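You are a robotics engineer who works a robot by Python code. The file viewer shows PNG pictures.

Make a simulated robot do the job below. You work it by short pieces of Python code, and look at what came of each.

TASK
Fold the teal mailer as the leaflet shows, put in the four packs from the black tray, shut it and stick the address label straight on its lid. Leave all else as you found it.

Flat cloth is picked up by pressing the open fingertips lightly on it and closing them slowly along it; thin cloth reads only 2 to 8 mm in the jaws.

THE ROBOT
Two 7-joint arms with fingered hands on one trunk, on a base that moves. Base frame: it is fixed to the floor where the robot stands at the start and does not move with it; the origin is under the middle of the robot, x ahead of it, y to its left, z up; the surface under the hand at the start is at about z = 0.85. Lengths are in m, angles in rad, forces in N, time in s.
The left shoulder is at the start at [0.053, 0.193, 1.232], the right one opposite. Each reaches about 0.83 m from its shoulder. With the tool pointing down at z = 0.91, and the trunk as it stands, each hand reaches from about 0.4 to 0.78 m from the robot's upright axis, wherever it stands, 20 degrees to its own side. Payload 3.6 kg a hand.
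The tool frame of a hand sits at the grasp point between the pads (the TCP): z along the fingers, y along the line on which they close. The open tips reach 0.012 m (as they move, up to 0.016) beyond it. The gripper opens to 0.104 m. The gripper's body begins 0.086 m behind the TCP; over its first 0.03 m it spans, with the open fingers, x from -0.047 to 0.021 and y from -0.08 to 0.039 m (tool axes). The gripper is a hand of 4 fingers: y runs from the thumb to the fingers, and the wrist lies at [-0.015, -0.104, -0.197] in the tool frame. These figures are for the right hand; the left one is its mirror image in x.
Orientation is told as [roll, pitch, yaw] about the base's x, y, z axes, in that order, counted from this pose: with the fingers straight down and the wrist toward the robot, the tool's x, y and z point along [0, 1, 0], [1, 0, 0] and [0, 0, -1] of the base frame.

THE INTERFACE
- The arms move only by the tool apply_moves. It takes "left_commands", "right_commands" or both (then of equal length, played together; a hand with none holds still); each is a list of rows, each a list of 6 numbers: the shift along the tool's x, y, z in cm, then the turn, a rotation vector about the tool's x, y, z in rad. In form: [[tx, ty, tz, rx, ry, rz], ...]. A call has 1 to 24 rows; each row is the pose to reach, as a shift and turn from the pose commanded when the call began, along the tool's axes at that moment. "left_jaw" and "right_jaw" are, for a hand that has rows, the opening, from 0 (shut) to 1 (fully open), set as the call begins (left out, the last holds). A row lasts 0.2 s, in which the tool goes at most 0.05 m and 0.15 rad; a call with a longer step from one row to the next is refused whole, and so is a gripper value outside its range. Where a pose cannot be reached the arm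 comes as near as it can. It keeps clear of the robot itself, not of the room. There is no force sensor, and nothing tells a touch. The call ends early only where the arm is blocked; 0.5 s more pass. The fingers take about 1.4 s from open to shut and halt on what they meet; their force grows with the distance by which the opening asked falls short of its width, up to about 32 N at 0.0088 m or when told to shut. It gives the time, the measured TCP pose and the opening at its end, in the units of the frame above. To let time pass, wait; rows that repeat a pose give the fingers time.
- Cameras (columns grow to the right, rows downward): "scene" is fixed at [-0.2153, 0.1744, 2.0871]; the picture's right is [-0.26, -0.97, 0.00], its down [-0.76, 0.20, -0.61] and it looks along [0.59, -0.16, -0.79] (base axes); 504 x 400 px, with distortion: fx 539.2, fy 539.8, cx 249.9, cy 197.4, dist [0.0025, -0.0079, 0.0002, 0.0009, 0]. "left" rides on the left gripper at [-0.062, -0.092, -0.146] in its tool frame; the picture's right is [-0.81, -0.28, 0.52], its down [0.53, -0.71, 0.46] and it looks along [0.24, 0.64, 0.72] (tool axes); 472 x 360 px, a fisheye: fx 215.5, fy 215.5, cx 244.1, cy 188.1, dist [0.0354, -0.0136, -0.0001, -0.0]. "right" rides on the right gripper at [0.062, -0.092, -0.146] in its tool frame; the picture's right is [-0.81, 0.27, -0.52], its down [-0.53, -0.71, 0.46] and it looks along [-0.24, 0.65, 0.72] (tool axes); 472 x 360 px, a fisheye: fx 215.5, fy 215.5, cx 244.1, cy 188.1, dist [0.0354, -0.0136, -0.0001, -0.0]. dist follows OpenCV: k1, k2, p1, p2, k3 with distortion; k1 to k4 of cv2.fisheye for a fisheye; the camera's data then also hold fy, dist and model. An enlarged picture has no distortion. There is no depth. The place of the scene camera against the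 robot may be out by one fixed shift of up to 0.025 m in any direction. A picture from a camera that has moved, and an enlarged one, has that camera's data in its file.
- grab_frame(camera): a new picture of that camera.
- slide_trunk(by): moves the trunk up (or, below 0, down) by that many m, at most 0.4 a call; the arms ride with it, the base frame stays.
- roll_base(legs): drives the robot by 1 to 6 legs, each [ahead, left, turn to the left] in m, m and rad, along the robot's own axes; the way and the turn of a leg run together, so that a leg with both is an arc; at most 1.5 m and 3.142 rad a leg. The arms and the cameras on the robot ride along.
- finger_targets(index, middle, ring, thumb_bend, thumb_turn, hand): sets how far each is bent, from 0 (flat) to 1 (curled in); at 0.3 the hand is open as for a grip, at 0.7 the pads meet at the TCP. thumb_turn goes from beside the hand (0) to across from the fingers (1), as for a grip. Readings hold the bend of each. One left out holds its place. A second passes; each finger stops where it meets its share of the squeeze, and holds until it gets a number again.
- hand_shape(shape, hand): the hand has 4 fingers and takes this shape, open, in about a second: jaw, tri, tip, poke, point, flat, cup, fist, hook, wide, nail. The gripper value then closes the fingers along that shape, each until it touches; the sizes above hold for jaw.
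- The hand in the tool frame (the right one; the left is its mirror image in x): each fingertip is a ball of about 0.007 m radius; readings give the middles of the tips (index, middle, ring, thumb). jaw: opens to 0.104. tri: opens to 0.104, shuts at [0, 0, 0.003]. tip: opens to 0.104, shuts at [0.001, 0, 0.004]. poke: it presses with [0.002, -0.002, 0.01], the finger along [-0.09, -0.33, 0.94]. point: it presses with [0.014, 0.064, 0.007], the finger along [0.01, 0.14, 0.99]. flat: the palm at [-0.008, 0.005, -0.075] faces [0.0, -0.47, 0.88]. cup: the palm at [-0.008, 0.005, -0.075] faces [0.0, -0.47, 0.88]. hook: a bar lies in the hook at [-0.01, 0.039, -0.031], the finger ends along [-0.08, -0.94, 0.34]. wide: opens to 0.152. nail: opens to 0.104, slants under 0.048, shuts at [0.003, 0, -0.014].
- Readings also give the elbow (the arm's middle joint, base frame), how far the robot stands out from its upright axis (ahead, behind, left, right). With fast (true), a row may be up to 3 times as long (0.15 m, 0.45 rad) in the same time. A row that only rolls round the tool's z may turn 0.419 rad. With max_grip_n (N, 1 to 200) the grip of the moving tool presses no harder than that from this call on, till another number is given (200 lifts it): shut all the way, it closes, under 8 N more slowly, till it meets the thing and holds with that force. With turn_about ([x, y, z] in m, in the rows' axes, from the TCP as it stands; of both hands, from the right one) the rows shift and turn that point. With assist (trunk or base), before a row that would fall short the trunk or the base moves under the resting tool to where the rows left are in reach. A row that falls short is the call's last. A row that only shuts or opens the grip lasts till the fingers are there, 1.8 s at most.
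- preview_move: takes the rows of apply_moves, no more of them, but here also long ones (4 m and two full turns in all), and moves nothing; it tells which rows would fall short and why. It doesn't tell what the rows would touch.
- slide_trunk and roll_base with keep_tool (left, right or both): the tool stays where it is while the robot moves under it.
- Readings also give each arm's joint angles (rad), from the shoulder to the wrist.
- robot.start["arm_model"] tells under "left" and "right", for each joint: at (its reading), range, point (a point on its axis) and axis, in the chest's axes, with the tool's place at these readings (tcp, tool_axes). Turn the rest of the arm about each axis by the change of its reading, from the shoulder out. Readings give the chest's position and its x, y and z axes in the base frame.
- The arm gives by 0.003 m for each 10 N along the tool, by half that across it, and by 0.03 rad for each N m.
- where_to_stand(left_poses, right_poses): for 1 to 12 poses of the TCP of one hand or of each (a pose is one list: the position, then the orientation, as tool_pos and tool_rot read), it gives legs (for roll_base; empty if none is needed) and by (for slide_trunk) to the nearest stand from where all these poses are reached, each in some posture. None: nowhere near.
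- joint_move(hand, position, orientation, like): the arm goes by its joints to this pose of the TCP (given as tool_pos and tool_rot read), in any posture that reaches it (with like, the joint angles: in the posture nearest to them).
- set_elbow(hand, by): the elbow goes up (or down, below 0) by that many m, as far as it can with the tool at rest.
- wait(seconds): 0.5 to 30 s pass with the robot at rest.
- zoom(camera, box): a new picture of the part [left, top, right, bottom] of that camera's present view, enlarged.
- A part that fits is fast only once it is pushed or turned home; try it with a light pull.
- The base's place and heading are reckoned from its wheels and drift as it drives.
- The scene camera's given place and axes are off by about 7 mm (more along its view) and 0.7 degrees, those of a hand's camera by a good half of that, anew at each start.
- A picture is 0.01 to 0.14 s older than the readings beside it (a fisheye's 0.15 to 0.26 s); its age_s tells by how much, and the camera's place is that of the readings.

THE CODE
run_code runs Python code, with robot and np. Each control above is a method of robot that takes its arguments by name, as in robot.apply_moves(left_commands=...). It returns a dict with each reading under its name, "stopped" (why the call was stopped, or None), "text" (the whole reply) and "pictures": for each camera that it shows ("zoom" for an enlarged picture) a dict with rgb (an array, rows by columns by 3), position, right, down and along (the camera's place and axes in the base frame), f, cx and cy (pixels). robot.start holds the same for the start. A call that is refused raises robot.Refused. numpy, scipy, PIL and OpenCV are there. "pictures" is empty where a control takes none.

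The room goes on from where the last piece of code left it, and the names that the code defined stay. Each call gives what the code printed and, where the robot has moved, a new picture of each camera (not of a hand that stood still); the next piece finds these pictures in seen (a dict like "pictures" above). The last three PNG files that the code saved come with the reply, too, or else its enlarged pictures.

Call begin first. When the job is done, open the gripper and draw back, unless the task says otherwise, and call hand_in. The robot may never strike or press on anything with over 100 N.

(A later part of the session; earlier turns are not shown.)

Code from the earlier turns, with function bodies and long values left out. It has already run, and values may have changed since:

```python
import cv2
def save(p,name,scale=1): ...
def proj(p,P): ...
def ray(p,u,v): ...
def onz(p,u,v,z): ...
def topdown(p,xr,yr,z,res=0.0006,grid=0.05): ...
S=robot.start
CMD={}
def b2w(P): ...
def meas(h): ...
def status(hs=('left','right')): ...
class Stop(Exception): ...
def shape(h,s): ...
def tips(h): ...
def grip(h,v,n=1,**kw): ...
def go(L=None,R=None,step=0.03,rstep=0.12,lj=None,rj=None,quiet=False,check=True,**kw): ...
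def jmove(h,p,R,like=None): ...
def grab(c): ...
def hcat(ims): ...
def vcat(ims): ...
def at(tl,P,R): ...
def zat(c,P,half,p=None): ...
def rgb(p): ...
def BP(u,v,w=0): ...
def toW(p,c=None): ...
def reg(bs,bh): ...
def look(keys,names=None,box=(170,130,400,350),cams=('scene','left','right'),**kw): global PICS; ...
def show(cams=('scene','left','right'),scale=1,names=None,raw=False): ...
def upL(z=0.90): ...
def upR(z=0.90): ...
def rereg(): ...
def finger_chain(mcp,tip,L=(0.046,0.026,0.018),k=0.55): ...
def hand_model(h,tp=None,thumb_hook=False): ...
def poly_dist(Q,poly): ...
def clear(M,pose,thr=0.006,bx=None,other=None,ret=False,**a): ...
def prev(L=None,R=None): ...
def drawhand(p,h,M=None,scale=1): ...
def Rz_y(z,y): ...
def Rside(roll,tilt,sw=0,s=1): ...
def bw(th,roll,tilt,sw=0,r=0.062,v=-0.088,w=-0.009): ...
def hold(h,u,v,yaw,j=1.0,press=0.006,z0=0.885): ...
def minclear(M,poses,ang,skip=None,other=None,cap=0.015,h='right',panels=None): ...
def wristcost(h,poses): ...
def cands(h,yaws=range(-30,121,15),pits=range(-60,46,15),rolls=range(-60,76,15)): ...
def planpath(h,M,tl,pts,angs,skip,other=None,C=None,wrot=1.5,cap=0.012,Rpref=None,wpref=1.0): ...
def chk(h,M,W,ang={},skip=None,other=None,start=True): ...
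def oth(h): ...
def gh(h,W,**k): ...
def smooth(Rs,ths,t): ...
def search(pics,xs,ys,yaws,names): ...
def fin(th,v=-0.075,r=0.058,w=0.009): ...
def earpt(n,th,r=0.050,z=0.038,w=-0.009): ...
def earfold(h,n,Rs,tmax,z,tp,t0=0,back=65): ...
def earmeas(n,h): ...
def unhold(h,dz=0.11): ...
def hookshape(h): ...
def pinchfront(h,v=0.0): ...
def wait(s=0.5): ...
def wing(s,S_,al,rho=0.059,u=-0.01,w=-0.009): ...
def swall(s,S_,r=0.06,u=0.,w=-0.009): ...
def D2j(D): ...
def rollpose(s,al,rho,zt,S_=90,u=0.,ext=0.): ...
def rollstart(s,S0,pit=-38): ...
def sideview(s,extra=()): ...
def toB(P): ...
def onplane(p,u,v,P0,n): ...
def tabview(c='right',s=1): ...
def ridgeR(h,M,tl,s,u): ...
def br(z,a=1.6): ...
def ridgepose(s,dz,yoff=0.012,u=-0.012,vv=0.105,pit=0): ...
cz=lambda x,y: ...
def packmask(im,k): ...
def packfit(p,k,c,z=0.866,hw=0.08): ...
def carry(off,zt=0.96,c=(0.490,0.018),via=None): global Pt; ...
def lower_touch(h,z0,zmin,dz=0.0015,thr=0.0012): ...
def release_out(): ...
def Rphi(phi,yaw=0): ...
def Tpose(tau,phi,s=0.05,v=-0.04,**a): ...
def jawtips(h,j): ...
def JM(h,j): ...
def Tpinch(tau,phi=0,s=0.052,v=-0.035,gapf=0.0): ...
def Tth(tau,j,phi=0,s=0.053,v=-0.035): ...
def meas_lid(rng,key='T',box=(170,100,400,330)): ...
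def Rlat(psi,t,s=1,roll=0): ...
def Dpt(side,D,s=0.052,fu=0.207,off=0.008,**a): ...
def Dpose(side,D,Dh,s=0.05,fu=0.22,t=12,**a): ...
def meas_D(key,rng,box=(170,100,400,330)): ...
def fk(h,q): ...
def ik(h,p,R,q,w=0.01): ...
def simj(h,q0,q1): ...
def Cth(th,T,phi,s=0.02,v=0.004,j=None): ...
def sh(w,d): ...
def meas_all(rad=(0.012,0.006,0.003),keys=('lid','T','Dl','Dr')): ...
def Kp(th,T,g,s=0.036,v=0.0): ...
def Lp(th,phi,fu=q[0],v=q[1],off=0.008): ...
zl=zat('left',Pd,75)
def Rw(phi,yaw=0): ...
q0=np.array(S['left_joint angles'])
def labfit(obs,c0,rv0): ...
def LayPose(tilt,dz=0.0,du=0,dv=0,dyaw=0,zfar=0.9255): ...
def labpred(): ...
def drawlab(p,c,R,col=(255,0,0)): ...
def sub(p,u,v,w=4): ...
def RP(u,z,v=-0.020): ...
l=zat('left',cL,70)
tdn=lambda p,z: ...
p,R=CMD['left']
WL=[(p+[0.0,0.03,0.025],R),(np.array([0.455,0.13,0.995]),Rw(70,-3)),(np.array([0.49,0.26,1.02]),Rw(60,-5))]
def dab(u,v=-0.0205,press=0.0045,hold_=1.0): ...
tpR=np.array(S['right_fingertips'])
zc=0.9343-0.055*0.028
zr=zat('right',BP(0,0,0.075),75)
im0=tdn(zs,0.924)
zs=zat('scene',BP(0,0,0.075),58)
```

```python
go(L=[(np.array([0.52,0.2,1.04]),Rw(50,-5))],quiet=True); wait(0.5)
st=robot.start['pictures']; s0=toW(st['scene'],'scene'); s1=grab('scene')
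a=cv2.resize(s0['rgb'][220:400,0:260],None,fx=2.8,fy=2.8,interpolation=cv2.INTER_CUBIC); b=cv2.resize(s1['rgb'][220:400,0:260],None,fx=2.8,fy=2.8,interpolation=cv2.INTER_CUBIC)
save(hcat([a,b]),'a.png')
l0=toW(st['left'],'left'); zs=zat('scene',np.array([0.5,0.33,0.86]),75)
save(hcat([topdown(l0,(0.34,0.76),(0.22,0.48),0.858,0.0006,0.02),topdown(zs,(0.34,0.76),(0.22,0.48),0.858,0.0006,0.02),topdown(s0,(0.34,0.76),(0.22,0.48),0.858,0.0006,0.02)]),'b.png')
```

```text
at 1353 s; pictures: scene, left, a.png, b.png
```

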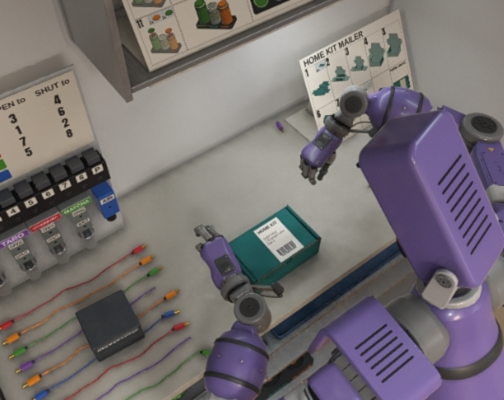

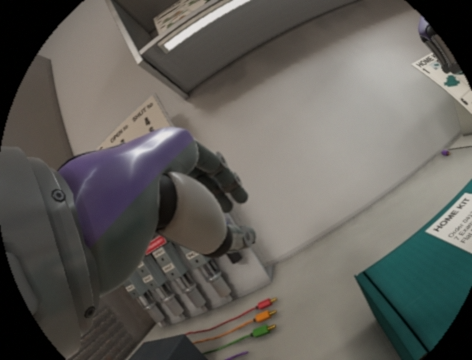

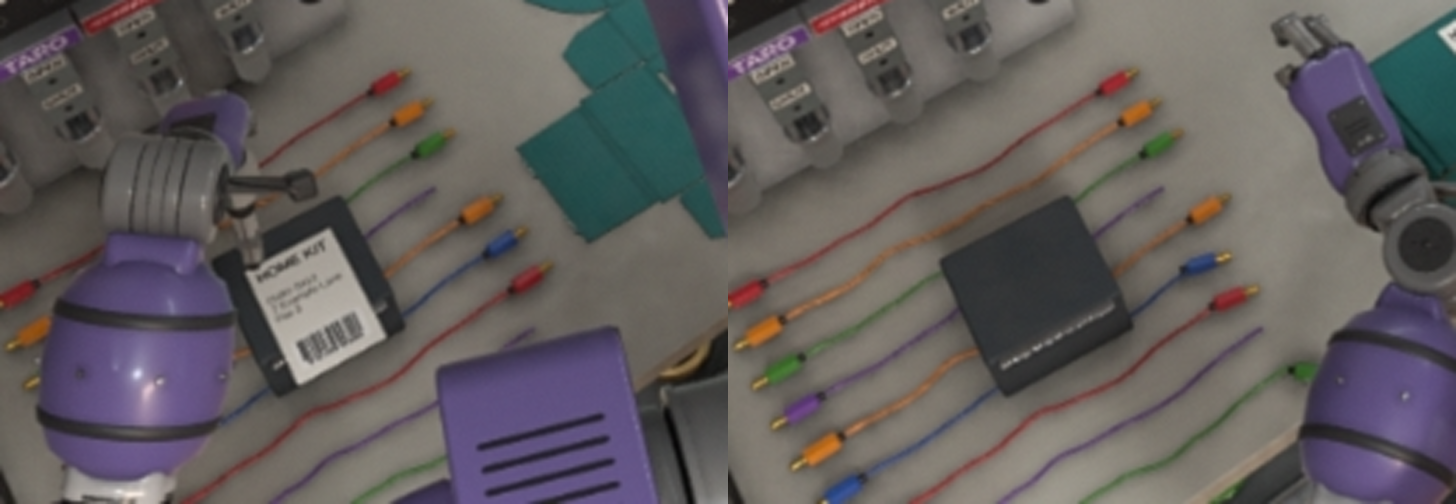

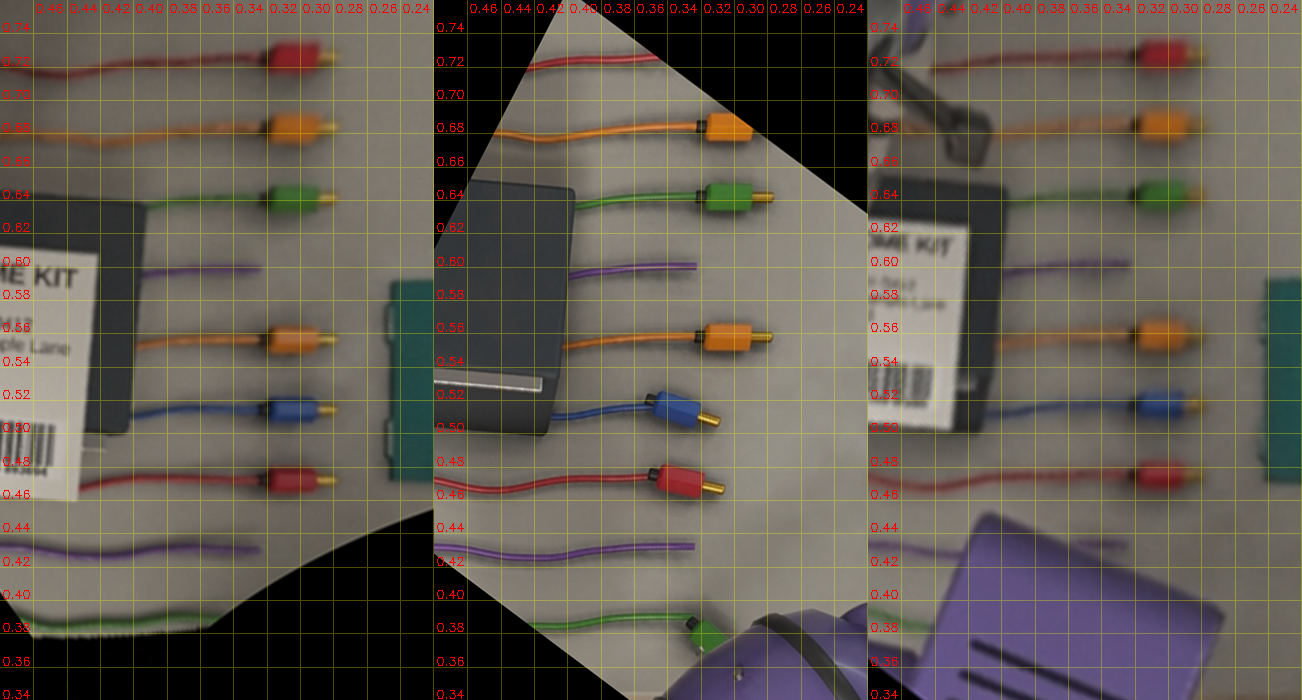

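```python
shape('left','tip'); grip('left',0.28,2)
go(L=[(np.array([0.50,0.27,1.06]),Rw(40,-5))])
q0=np.array(S['left_joint angles'])
for p,R,ql in [(np.array([0.48,0.28,1.04]),Rw(5,-25),[1.0,1.2,-0.6,2.1,1.2,-1.3,0.3]),(np.array([0.48,0.32,1.08]),Rlat(15,40,s=-1),[0.9,1.0,-0.4,2.0,1.4,-1.0,0.4])]:
    q1,e=ik('left',p,R,np.array(ql)); print(q1,e,fk('left',q1)[2][3])
    if simj('left',q0,q1)>0.03:
        try: jmove('left',p,R,like=q1); break
        except robot.Refused as ex: print(ex)
print(b2w(np.array(S['left_elbow'])))
go(L=[(np.array([0.46,0.37,0.99]),Rw(0,-10))]); wait(0.7); print(S['left_fingertips'])
l=grab('left'); zl=zat('left',np.array([0.44,0.31,0.86]),90)
save(hcat([rgb(l),topdown(zl,(0.34,0.58),(0.24,0.40),0.8585,0.0004,0.02)]),'a.png')
```

```text
PREVIEW 0 3 [('left hand would fall short', 'row 3 (row 3: joint 5 at its end (1 is at the shoulder); short by 0.021 m and 0.052 rad; another posture of the arm reaches the last pose; with assist the robot looks for a place from which the rows are in reach)')]
Traceback (most recent call last):
  File "code238", line 2, in <module>
    go(L=[(np.array([0.50,0.27,1.06]),Rw(40,-5))])
    ~~^^^^^^^^^^^^^^^^^^^^^^^^^^^^^^^^^^^^^^^^^^^^
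  File "code14", line 11, in go
    if bad: print('PREVIEW',i,n,bad); raise Stop('preview')
                                      ^^^^^^^^^^^^^^^^^^^^^
Stop: preview
at 1356 s; pictures: scene, left
```

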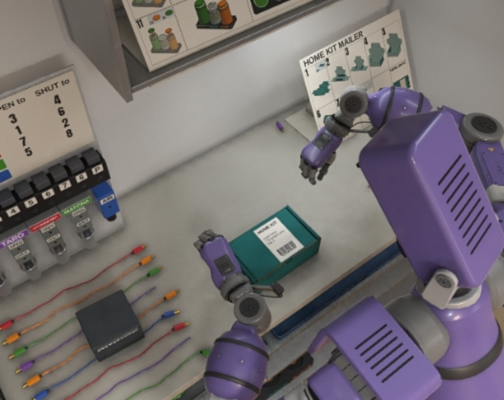

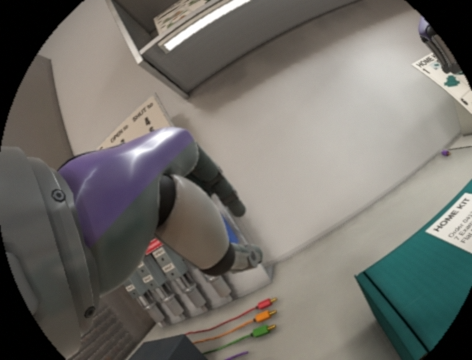

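```python
go(L=[(CMD['left'][0]+[0,0.02,0.04],None)])
q0=np.array(S['left_joint angles']); ok=False
for p,R,ql in [(np.array([0.50,0.26,1.08]),Rw(15,-25),[1.0,1.0,-0.6,2.1,1.0,-1.3,0.3]),(np.array([0.52,0.26,1.09]),Rw(40,-5),[0.6,0.9,-0.3,2.1,0.3,-1.0,0.9]),(np.array([0.48,0.32,1.08]),Rlat(15,40,s=-1),[0.9,1.0,-0.4,2.0,1.4,-1.0,0.4])]:
    q1,e=ik('left',p,R,np.array(ql)); print(q1,e,fk('left',q1)[2][3])
    if simj('left',q0,q1)>0.03:
        try: jmove('left',p,R,like=q1); ok=True; break
        except robot.Refused as ex: print(ex)
print(ok,b2w(np.array(S['left_elbow'])))
```

```text
l pos [0.5191 0.22   1.0787] rpy [  0.2 -50.2  -5.4] err mm [-0.9 -0.  -1.3] deg [ 0.1 -0.3 -0.3] gap 0.0278 q [ 0.58  1.18 -0.47  2.42  2.86  0.88 -1.77]
[ 0.8855  1.2655 -0.2748  2.1377  1.2465 -1.0285  0.2602] 8.700903670040879e-05 [0.1374 0.4848 1.1501]
[[0.52, 0.22, 1.08], [0.52, 0.18, 1.15], [0.5, 0.14, 1.18], [0.48, 0.12, 1.17], [0.47, 0.13, 1.14], [0.48, 0.18, 1.1], [0.5, 0.26, 1.08]] clear 0.1
l pos [0.4998 0.2606 1.0804] rpy [ -0.2 -15.1 -25. ] err mm [-0.2  0.6  0.4] deg [-0.3 -0.  -0.1] gap 0.0278 q [ 0.87  1.27 -0.28  2.14  1.25 -1.01  0.26]
None
True [0.135  0.486  1.1564]
at 1359 s; pictures: scene, left
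```

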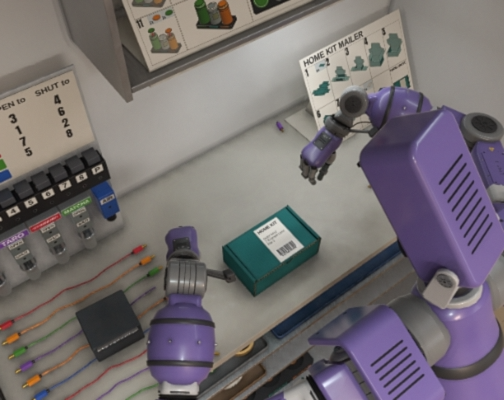

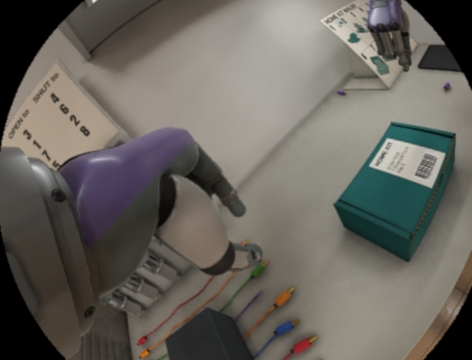

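```python
go(L=[(np.array([0.48,0.33,1.02]),Rw(0,-25)),(np.array([0.47,0.36,0.96]),Rw(0,-20))]); wait(0.7); print(S['left_fingertips'],b2w(np.array(S['left_elbow'])))
l=grab('left'); zl=zat('left',np.array([0.45,0.31,0.86]),105)
def plugview(p): return topdown(p,(0.34,0.58),(0.24,0.40),0.8585,0.0003,0.02)
save(hcat([rgb(l),plugview(zl),plugview(l0)]),'a.png')
```

```text
l pos [0.4712 0.361  0.9594] rpy [ -0.1   0.1 -19.9] err mm [ 1.2  1.  -0.6] deg [-0.1  0.1  0.1] gap 0.0278 q [ 0.6   1.43 -0.34  1.92  1.35 -0.86  0.08]
[[-0.0002, 0.0216, 0.0048], [0.0096, -0.0047, -0.0476], [0.025, -0.0071, -0.0559], [0.0, -0.0225, 0.0036]] [0.1043 0.498  1.1826]
at 1362 s; pictures: scene, left, a.png
```

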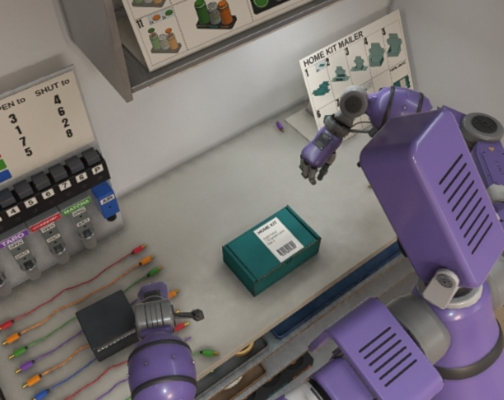

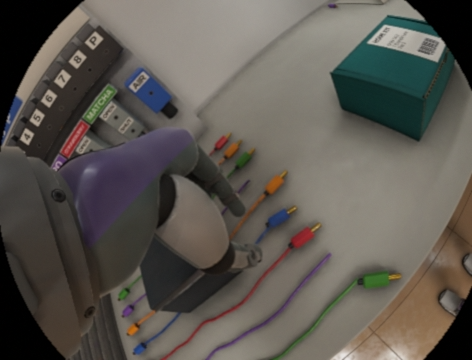

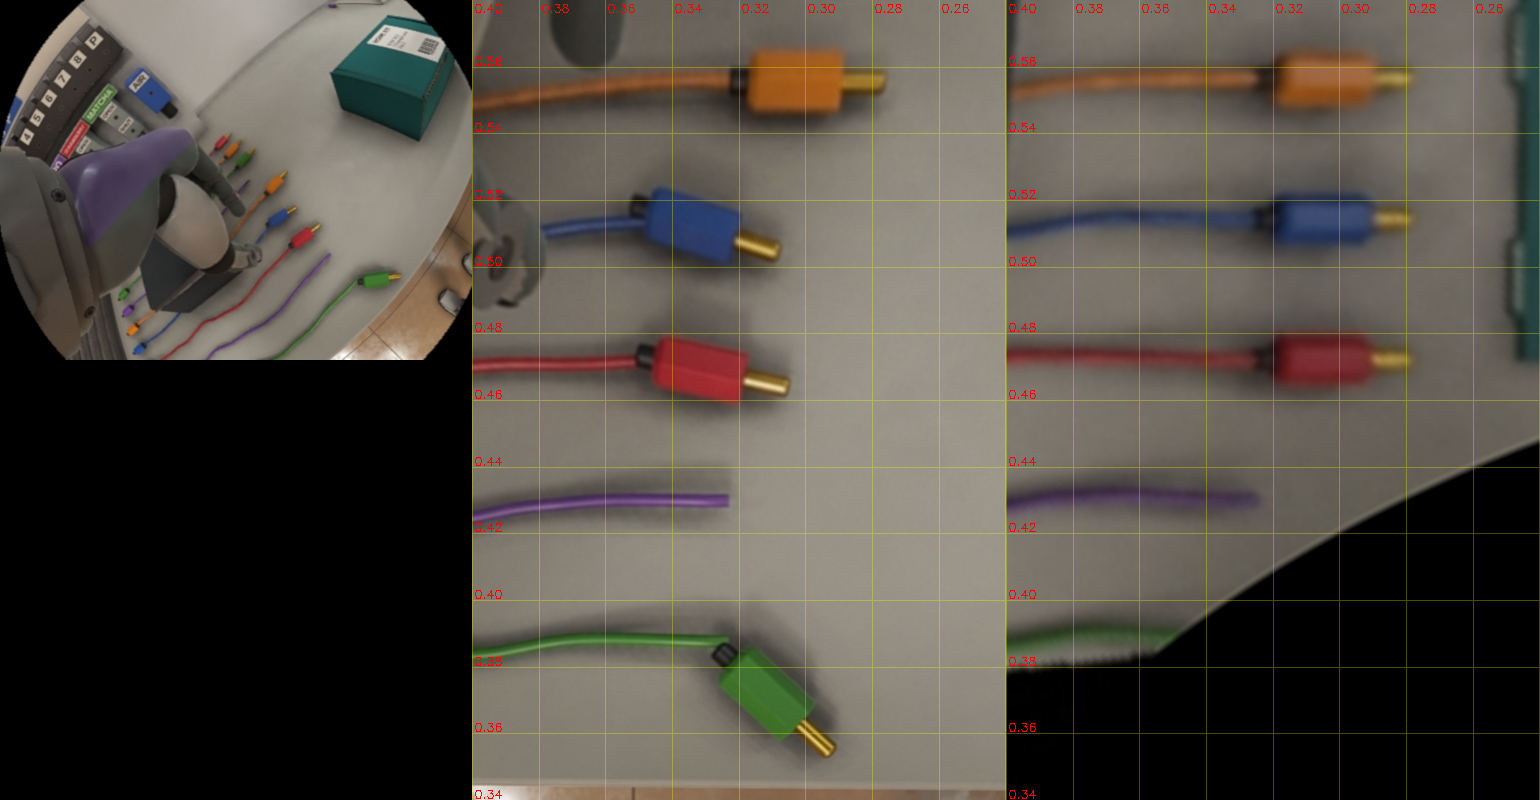

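```python
r0=toW(st['right'],'right'); save(hcat([r0['rgb'],l0['rgb']]),'b.png')
tpL=np.array(S['left_fingertips']); tmL=(tpL[0]+tpL[3])/2
def PL(x,y,z,yaw): return at(tmL,np.array([x,y,z]),Rw(0,yaw))
def moveplug(a,b,zg=0.8592):
    go(L=[PL(a[0],a[1],0.90,a[2]),PL(a[0],a[1],0.873,a[2])],lj=0.28,step=0.02,quiet=True); e=CMD['left'][0]-meas('left')[0]; e[2]=0
    go(L=[sh(PL(a[0],a[1],zg,a[2]),e*0.7)],step=0.005,quiet=True); print('down',tips('left')[[0,3]].round(4).tolist())
    grip('left',0.0,1,max_grip_n=5); print('gap',S['left_finger_gap'],tips('left')[[0,3]].round(4).tolist())
    if S['left_finger_gap']<0.009: raise Stop('no plug')
    go(L=[PL(a[0],a[1],zg+0.004,a[2]),PL(b[0],b[1],zg+0.004,b[2])],step=0.005,rstep=0.08,quiet=True); e=CMD['left'][0]-meas('left')[0]; e[2]=0
    go(L=[sh(PL(b[0],b[1],zg,b[2]),e*0.7)],step=0.002,quiet=True); print('gap',S['left_finger_gap'],tips('left')[[0,3]].round(4).tolist())
    grip('left',0.28,3); wait(0.5)
    go(L=[PL(b[0],b[1],0.885,b[2]),(np.array([0.47,0.36,0.96]),Rw(0,-20))],step=0.015,quiet=True); wait(0.6)
    zl=zat('left',np.array([0.45,0.31,0.86]),105); save(plugview(zl),'a.png')
prev([PL(0.469,0.3315,0.859,-12),PL(0.471,0.303,0.859,0),PL(0.372,0.3115,0.88,-41),PL(0.372,0.3115,0.859,-41),PL(0.3868,0.303,0.859,0)],None)
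moveplug((0.469,0.3315,-12),(0.471,0.303,0))
```

```text
reach ok
down [[0.4896, 0.3268, 0.8596], [0.4465, 0.3361, 0.861]]
gap 0.0096 [[0.4789, 0.3279, 0.8593], [0.4563, 0.3337, 0.861]]
gap 0.01 [[0.4796, 0.3003, 0.8645], [0.4604, 0.3019, 0.8655]]
at 1374 s; pictures: scene, b.png, a.png
```

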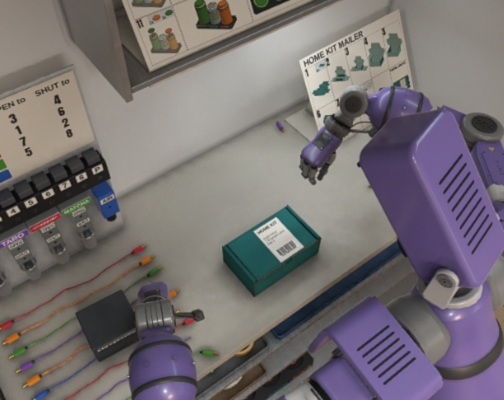

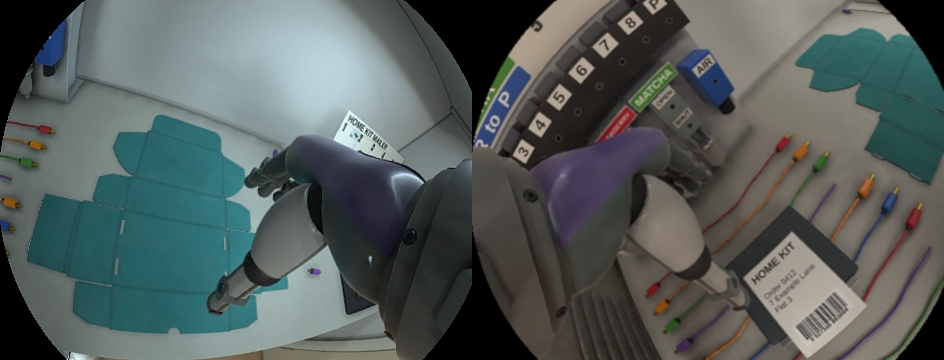

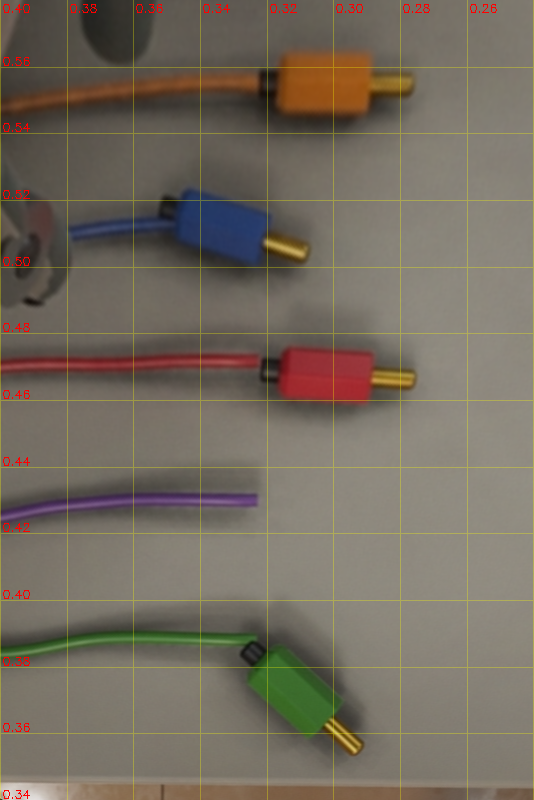

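```python
cand=[]
def scanv(name,v,depth=0):
    if isinstance(v,dict):
        if 'rgb' in v and 'position' in v: cand.append((name,v))
        elif depth<2:
            for k,x in list(v.items())[:20]: scanv(name+'.'+str(k),x,depth+1)
    elif isinstance(v,(list,tuple)) and depth<2:
        for i,x in enumerate(v[:12]): scanv(name+'[%d]'%i,x,depth+1)
for k,v in list(globals().items()):
    if k in ('cand','robot','seen','st','S','obs','raw','r_'): continue
    try: scanv(k,v)
    except Exception as e: pass
ims=[];names=[];seenid=set()
for n,p_ in cand:
    if id(p_['rgb']) in seenid: continue
    seenid.add(id(p_['rgb']))
    try:
        u,v=proj(p_,np.array([0.38,0.305,0.858])); H_,W_=p_['rgb'].shape[:2]
        if 0<u<W_ and 0<v<H_:
            im=topdown(p_,(0.33,0.58),(0.18,0.40),0.858,0.001,0); cv2.putText(im,n[:18],(2,12),0,0.4,(255,0,0),1); ims.append(im); names.append(n)
    except Exception as e: pass
print(len(cand),names)
rows=[hcat(ims[i:i+6]) for i in range(0,len(ims),6)]; save(vcat(rows),'a.png')
zl=zat('left',np.array([0.51,0.315,0.86]),42); save(cv2.resize(zl['rgb'],None,fx=1.8,fy=1.8,interpolation=cv2.INTER_CUBIC),'b.png')
```

```text
58 ['P0.scene', 'P0.left', 'pr', 'VIEWS[1][1]', 'VIEWS[7][1]', 'VIEWS[10][1]', 'zl', 'zr', 's_', 's1', 's2', 's3', 'pm.scene', 'pm.right', 'zs', 'l', 'rg']
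at 1374 s; pictures: a.png, b.png
```

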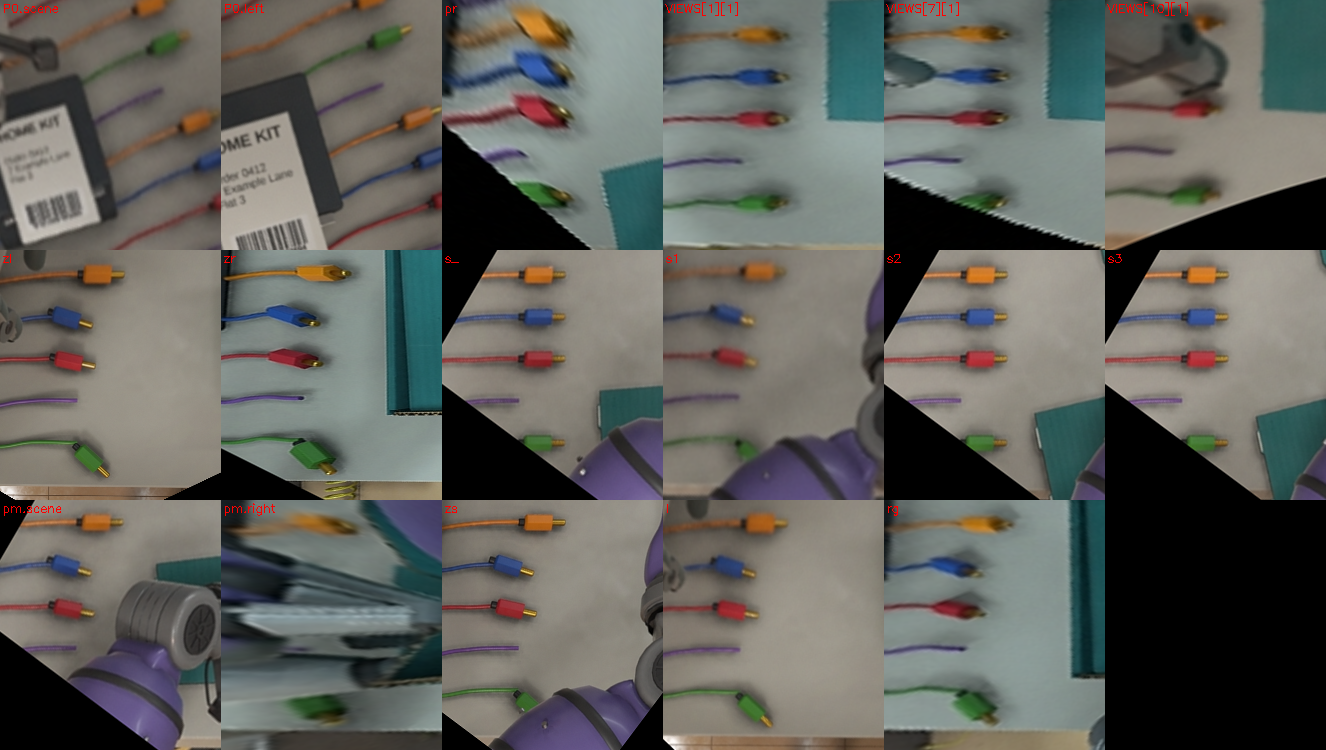

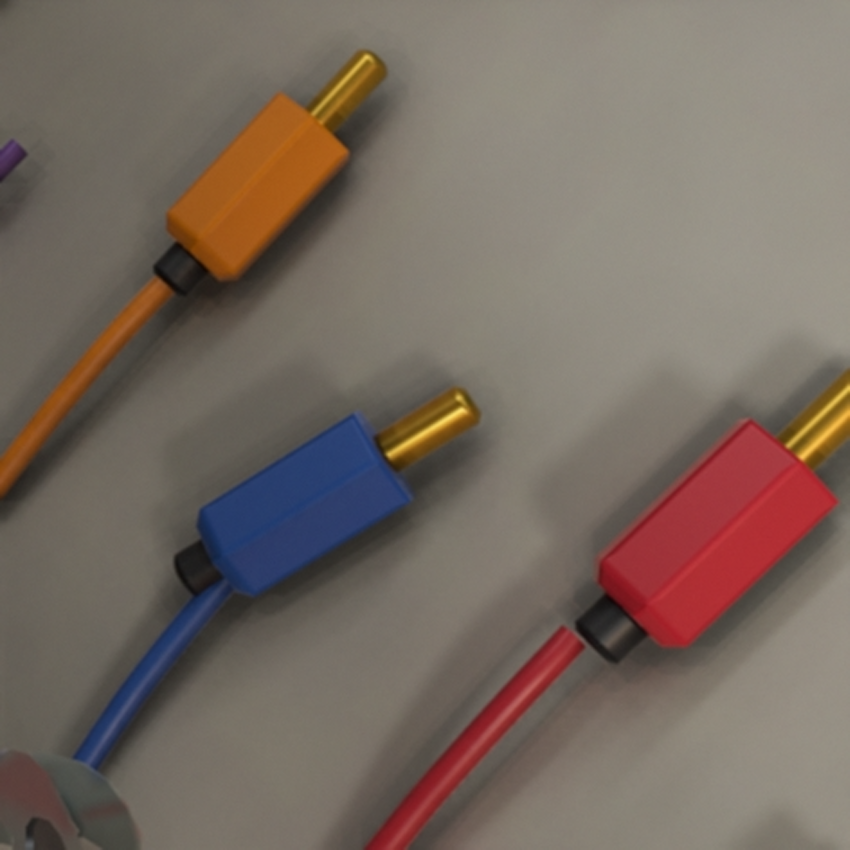

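```python
def xsec(p,bot,ridge,far,k=1.8):
    f=lambda q:((q[0]+0.5)/k-0.5,(q[1]+0.5)/k-0.5)
    B=[onz(p,*f(q),0.8505) for q in bot]; ax=B[1]-B[0]; ax/=np.linalg.norm(ax); n=np.array([-ax[1],ax[0],0])
    o=p['position']; d=ray(p,*f(ridge)); X=o+d*((B[0]-o)@n)/(d@n); h=X[2]-0.8505
    F=onz(p,*f(far),X[2]); print('h',round(h*1000,1),'w',round(abs((F-B[0])@n)*1000,1),'len',np.linalg.norm(B[1]-B[0]).round(4))
xsec(zl,[(237,279),(350,155)],(255,180),(225,152))
xsec(zl,[(255,594),(413,495)],(305,505),(280,461))
xsec(zl,[(688,644),(838,503)],(715,535),(675,489))
zr=zat('right',np.array([0.51,0.315,0.86]),30); save(cv2.resize(zr['rgb'],None,fx=1.8,fy=1.8,interpolation=cv2.INTER_CUBIC),'b.png')
```

```text
h 13.2 w 7.8 len 0.0256
h 13.3 w 7.7 len 0.026
h 18.0 w 7.3 len 0.025
at 1374 s; pictures: b.png
```

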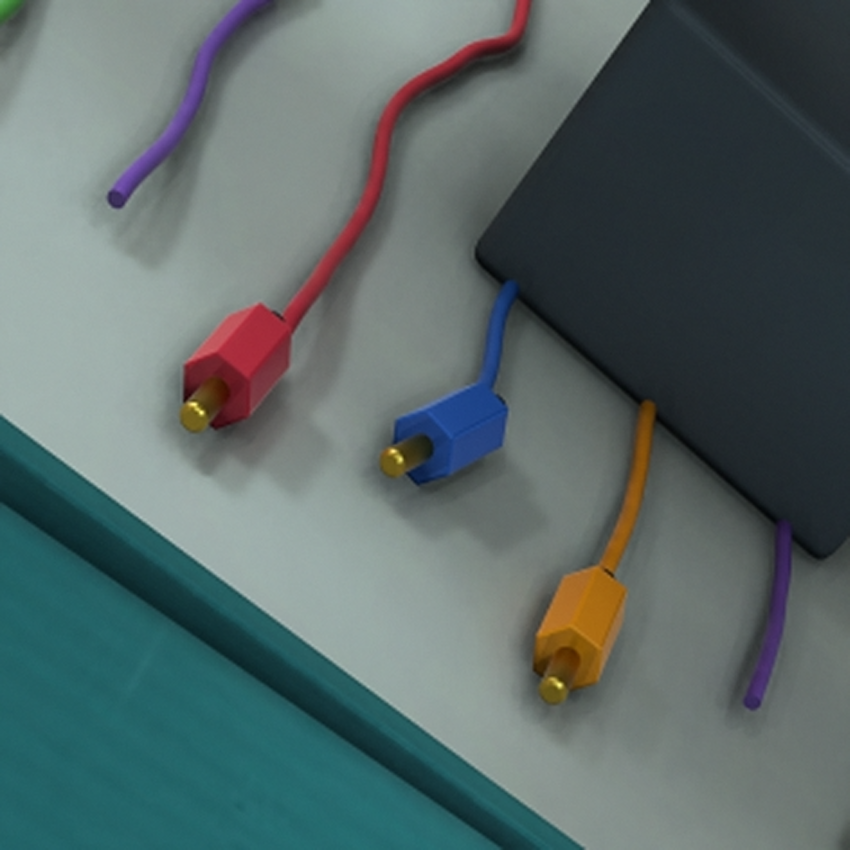

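```python
def enh(im,g=6):
    f=im.astype(np.float32); b=cv2.GaussianBlur(f,(0,0),12); s=cv2.GaussianBlur(f,(0,0),1.2); return np.clip(128+(s-b).mean(2,keepdims=True).repeat(3,2)*g*2,0,255).astype(np.uint8)
ims=[]
for x,y in [(0.5555,0.303),(0.5125,0.3335),(0.4675,0.302),(0.372,0.3115)]:
    acc=np.mean([zat('left',np.array([x,y,0.858]),24)['rgb'].astype(np.float32) for i in range(3)],0).astype(np.uint8)
    ims.append(vcat([cv2.resize(acc,(380,380)),cv2.resize(enh(acc),(380,380))]))
save(hcat(ims),'a.png')
```

```text
at 1374 s; pictures: a.png
```

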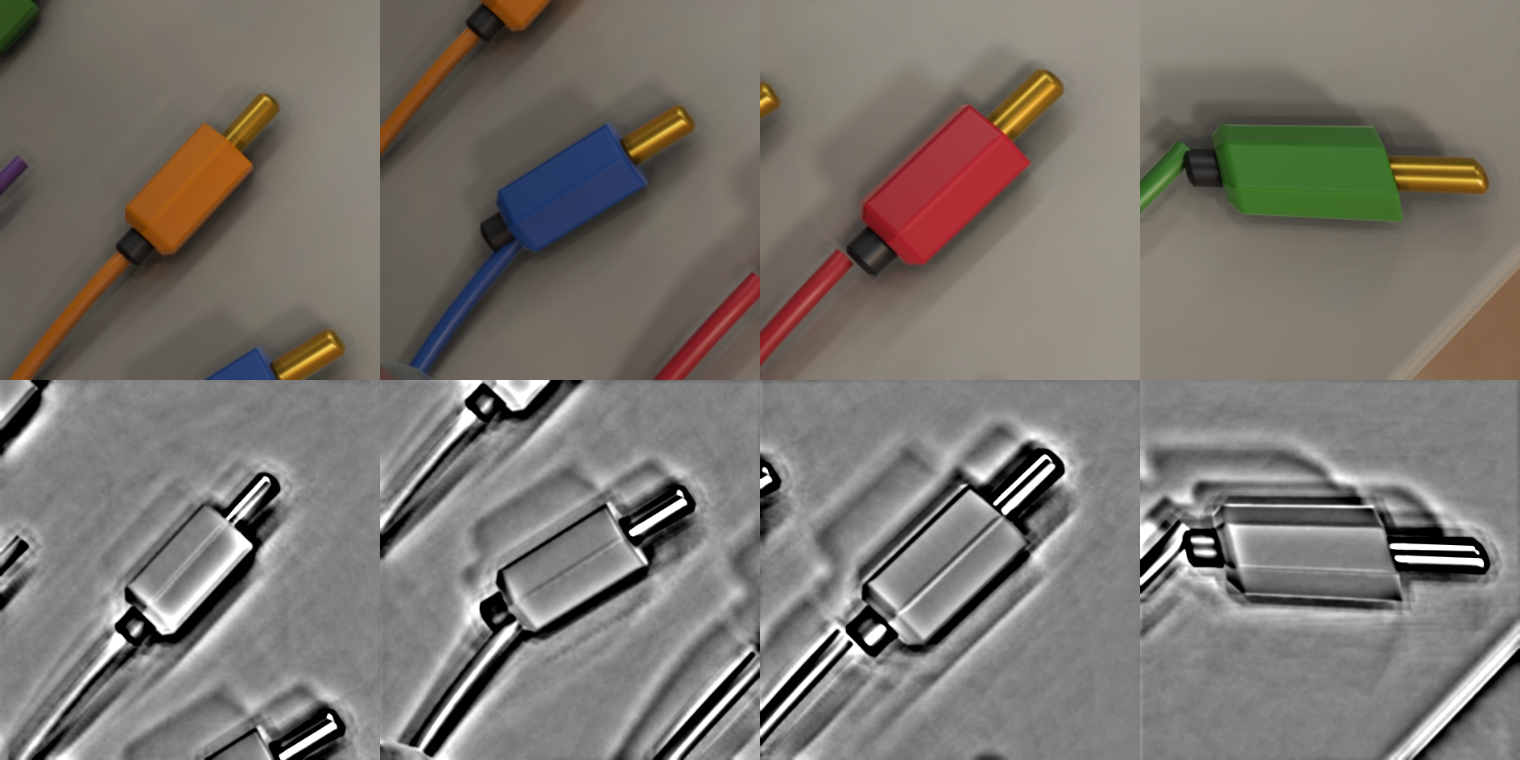

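```python
def PL(x,y,z,yaw): return at(tmL,np.array([x,y,z]),Rw(2.0,yaw))
def plugdown(a):
    go(L=[PL(a[0],a[1],0.90,a[2]),PL(a[0],a[1],0.873,a[2])],lj=0.26,step=0.02,quiet=True); e=CMD['left'][0]-meas('left')[0]; e[2]=0
    out=[]
    for z in (0.860,0.8585,0.857,0.8555,0.854):
        go(L=[sh(PL(a[0],a[1],z,a[2]),e*0.7)],step=0.005,quiet=True); er=meas('left')[0][2]-CMD['left'][0][2]; out.append((z,round(er*1000,1),tips('left')[[0,3],2].round(4).tolist()))
        if er>0.0025: break
    print(out); return e
def plugpics(a,name='a.png'):
    P=np.array([a[0],a[1],0.858]); ims=[zat('right',P,16)['rgb'],zat('left',P,32)['rgb']]; return hcat(ims)
ga=(0.372,0.3115,-41.4); gb=(0.3872,0.303,0)
go(R=[(np.array([0.50,-0.02,1.03]),Rphi(0,75))],quiet=True)
print(clear(hand_model('left'),PL(*ga[:2],0.9,ga[2]),0.02,other=oth('left')))
eg=plugdown(ga); wait(0.5); i0=plugpics(ga); save(i0,'a.png'); print(tips('left')[[0,3]])
```

```text
[(0.86, np.float64(0.6), [0.8621, 0.8609]), (0.8585, np.float64(0.5), [0.8605, 0.8593]), (0.857, np.float64(1.6), [0.8601, 0.8589]), (0.8555, np.float64(3.0), [0.8599, 0.8589])]
[[0.3877 0.298  0.8598]
 [0.3562 0.3264 0.8587]]
at 1380 s; pictures: scene, right, left, a.png
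```

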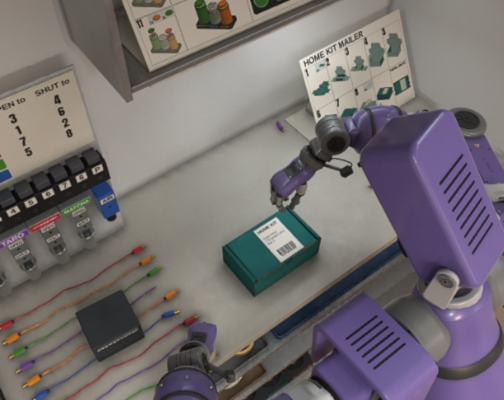

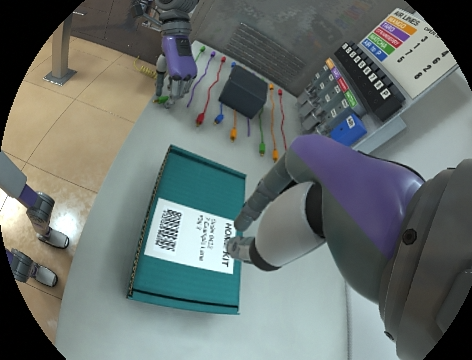

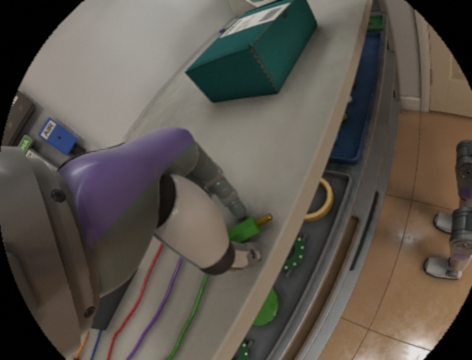

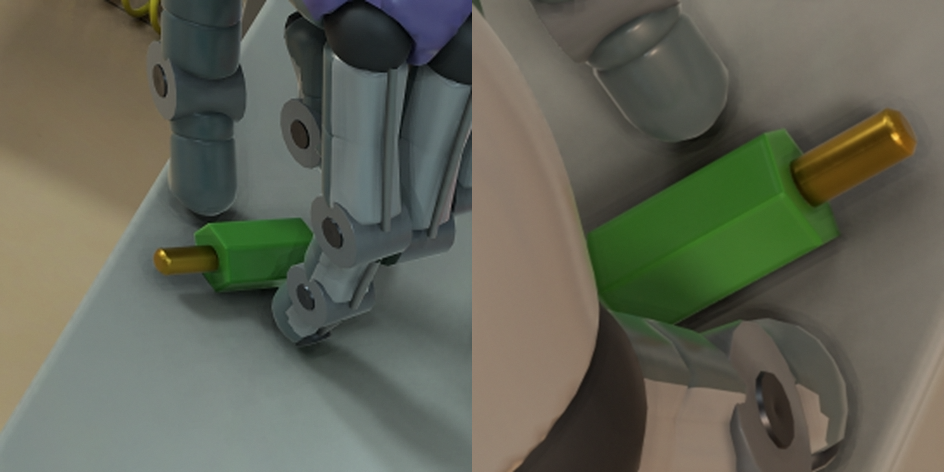

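```python
go(L=[sh(PL(ga[0],ga[1],0.8580,ga[2]),eg*0.7)],step=0.003,quiet=True)
grip('left',0.0,1,max_grip_n=2.5); wait(0.5); print('gap',S['left_finger_gap'],tips('left')[[0,3]].round(4).tolist()); status(['left'])
i1=plugpics(ga); save(i1,'a.png')
```

```text
gap 0.0116 [[0.38, 0.3043, 0.8588], [0.3599, 0.3227, 0.859]]
l pos [0.3717 0.3125 0.8624] rpy [  0.2  -2.2 -41.5] err mm [0.3 0.7 0.2] deg [-0.  -0.3 -0. ] gap 0.0116 q [ 0.3   1.62 -0.58  2.07  1.54 -0.3  -0.38]
at 1383 s; pictures: scene, left, a.png
```

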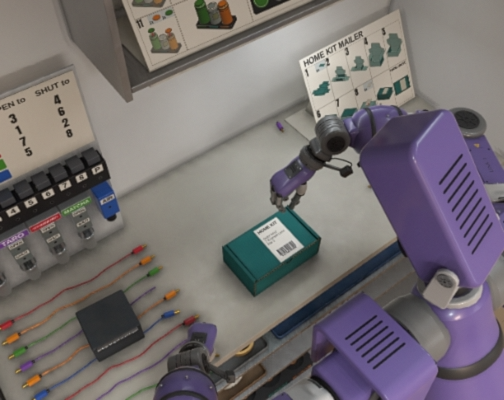

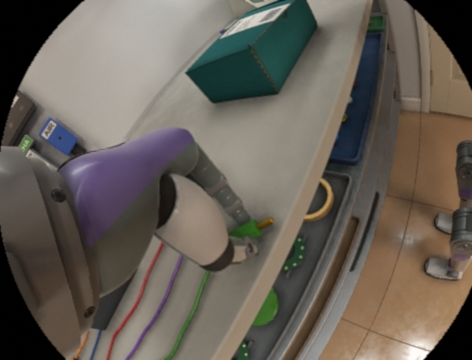

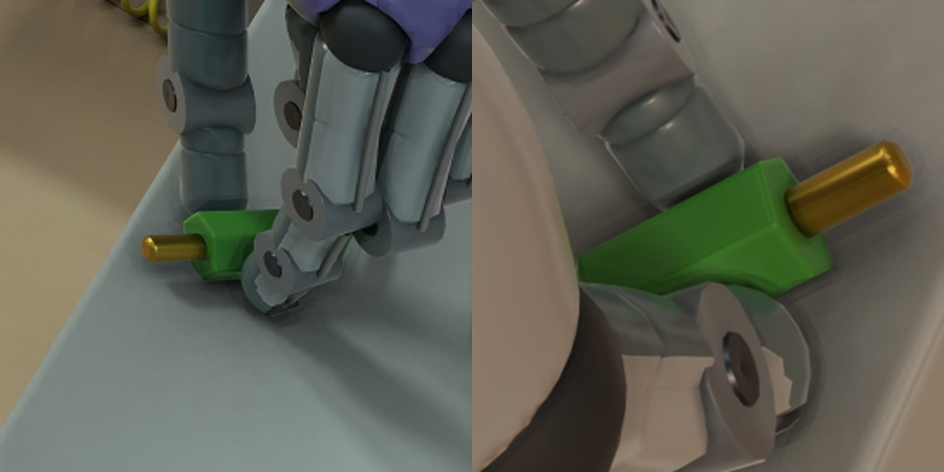

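```python
go(L=[sh(PL(ga[0],ga[1],0.8595,ga[2]),eg*0.7),PL(gb[0]+0.0015,gb[1]-0.001,0.8595,gb[2])],step=0.004,rstep=0.06)
go(L=[PL(gb[0]+0.0015,gb[1]-0.001,0.8580,gb[2])],step=0.002); wait(0.5); print('gap',S['left_finger_gap'],tips('left')[[0,3]].round(4).tolist())
i2=plugpics(gb); zl=zat('left',np.array([0.40,0.305,0.858]),70); save(hcat([i2,topdown(zl,(0.35,0.49),(0.26,0.36),0.8575,0.0003,0.02)]),'a.png')
```

```text
l pos [0.3874 0.3024 0.8651] rpy [-0.1 -2.3 -0. ] err mm [-1.6  0.3  1.4] deg [-0.1 -0.3 -0. ] gap 0.0078 q [ 0.41  1.48 -0.67  2.29  0.33 -0.83  1.27]
l pos [0.3888 0.3031 0.864 ] rpy [ 0.1 -2.3 -0. ] err mm [-0.2  1.   1.8] deg [ 0.1 -0.3 -0. ] gap 0.0078 q [ 0.41  1.47 -0.67  2.29  0.32 -0.83  1.27]
gap 0.0078 [[0.3987, 0.3023, 0.861], [0.3738, 0.3031, 0.8597]]
at 1387 s; pictures: scene, left, a.png
```

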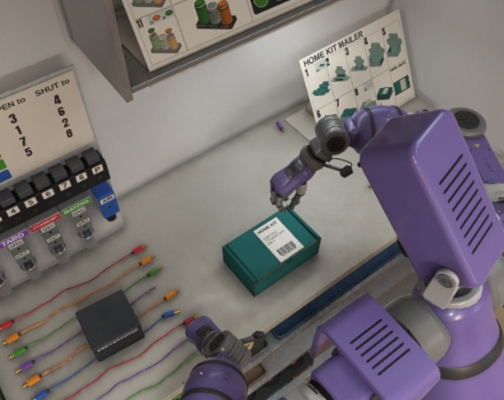

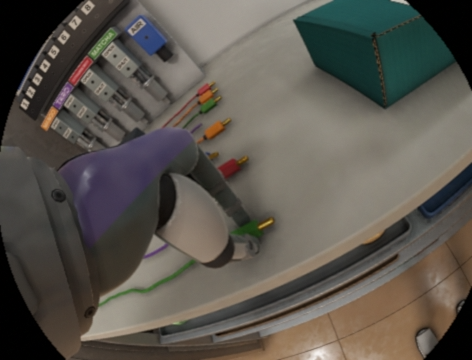

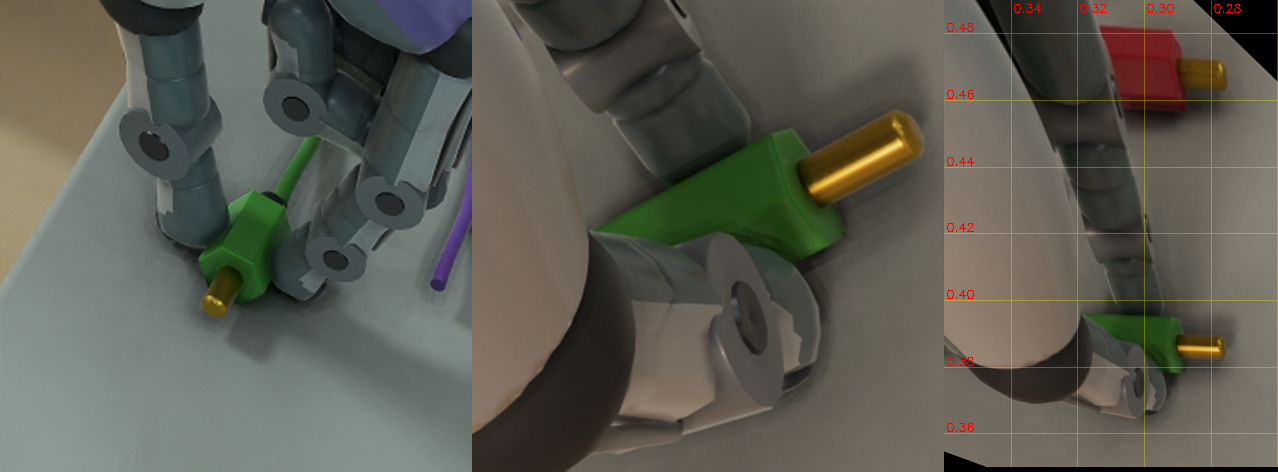

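```python
grip('left',0.24,3); wait(0.5); i3=plugpics(gb)
go(L=[PL(gb[0]+0.0015,gb[1]-0.001,0.885,0),PL(0.45,0.32,0.92,-10)],step=0.015,quiet=True)
ba=(0.5132,0.333,-17.4); bb=(0.5145,0.303,0)
eb=plugdown(ba); go(L=[sh(PL(ba[0],ba[1],0.8580,ba[2]),eb*0.7)],step=0.003,quiet=True); wait(0.5); j0=plugpics(ba)
grip('left',0.0,1,max_grip_n=2.5); wait(0.5); print('gap',S['left_finger_gap'],tips('left')[[0,3]].round(4).tolist()); status(['left'])
j1=plugpics(ba); save(i3,'b.png'); save(vcat([j0,j1]),'a.png')
```

```text
[(0.86, np.float64(-0.1), [0.8604, 0.8601]), (0.8585, np.float64(0.8), [0.8598, 0.8595]), (0.857, np.float64(2.1), [0.8596, 0.8593]), (0.8555, np.float64(2.7), [0.8587, 0.8594])]
gap 0.011 [[0.5234, 0.3277, 0.8603], [0.4985, 0.3373, 0.86]]
l pos [0.5139 0.3321 0.8636] rpy [ -0.1  -1.8 -17.4] err mm [ 0.5 -0.1  1.4] deg [0.  0.2 0. ] gap 0.011 q [ 0.77  1.15 -0.62  1.73  1.06 -0.77  0.14]
at 1398 s; pictures: scene, left, b.png, a.png
```

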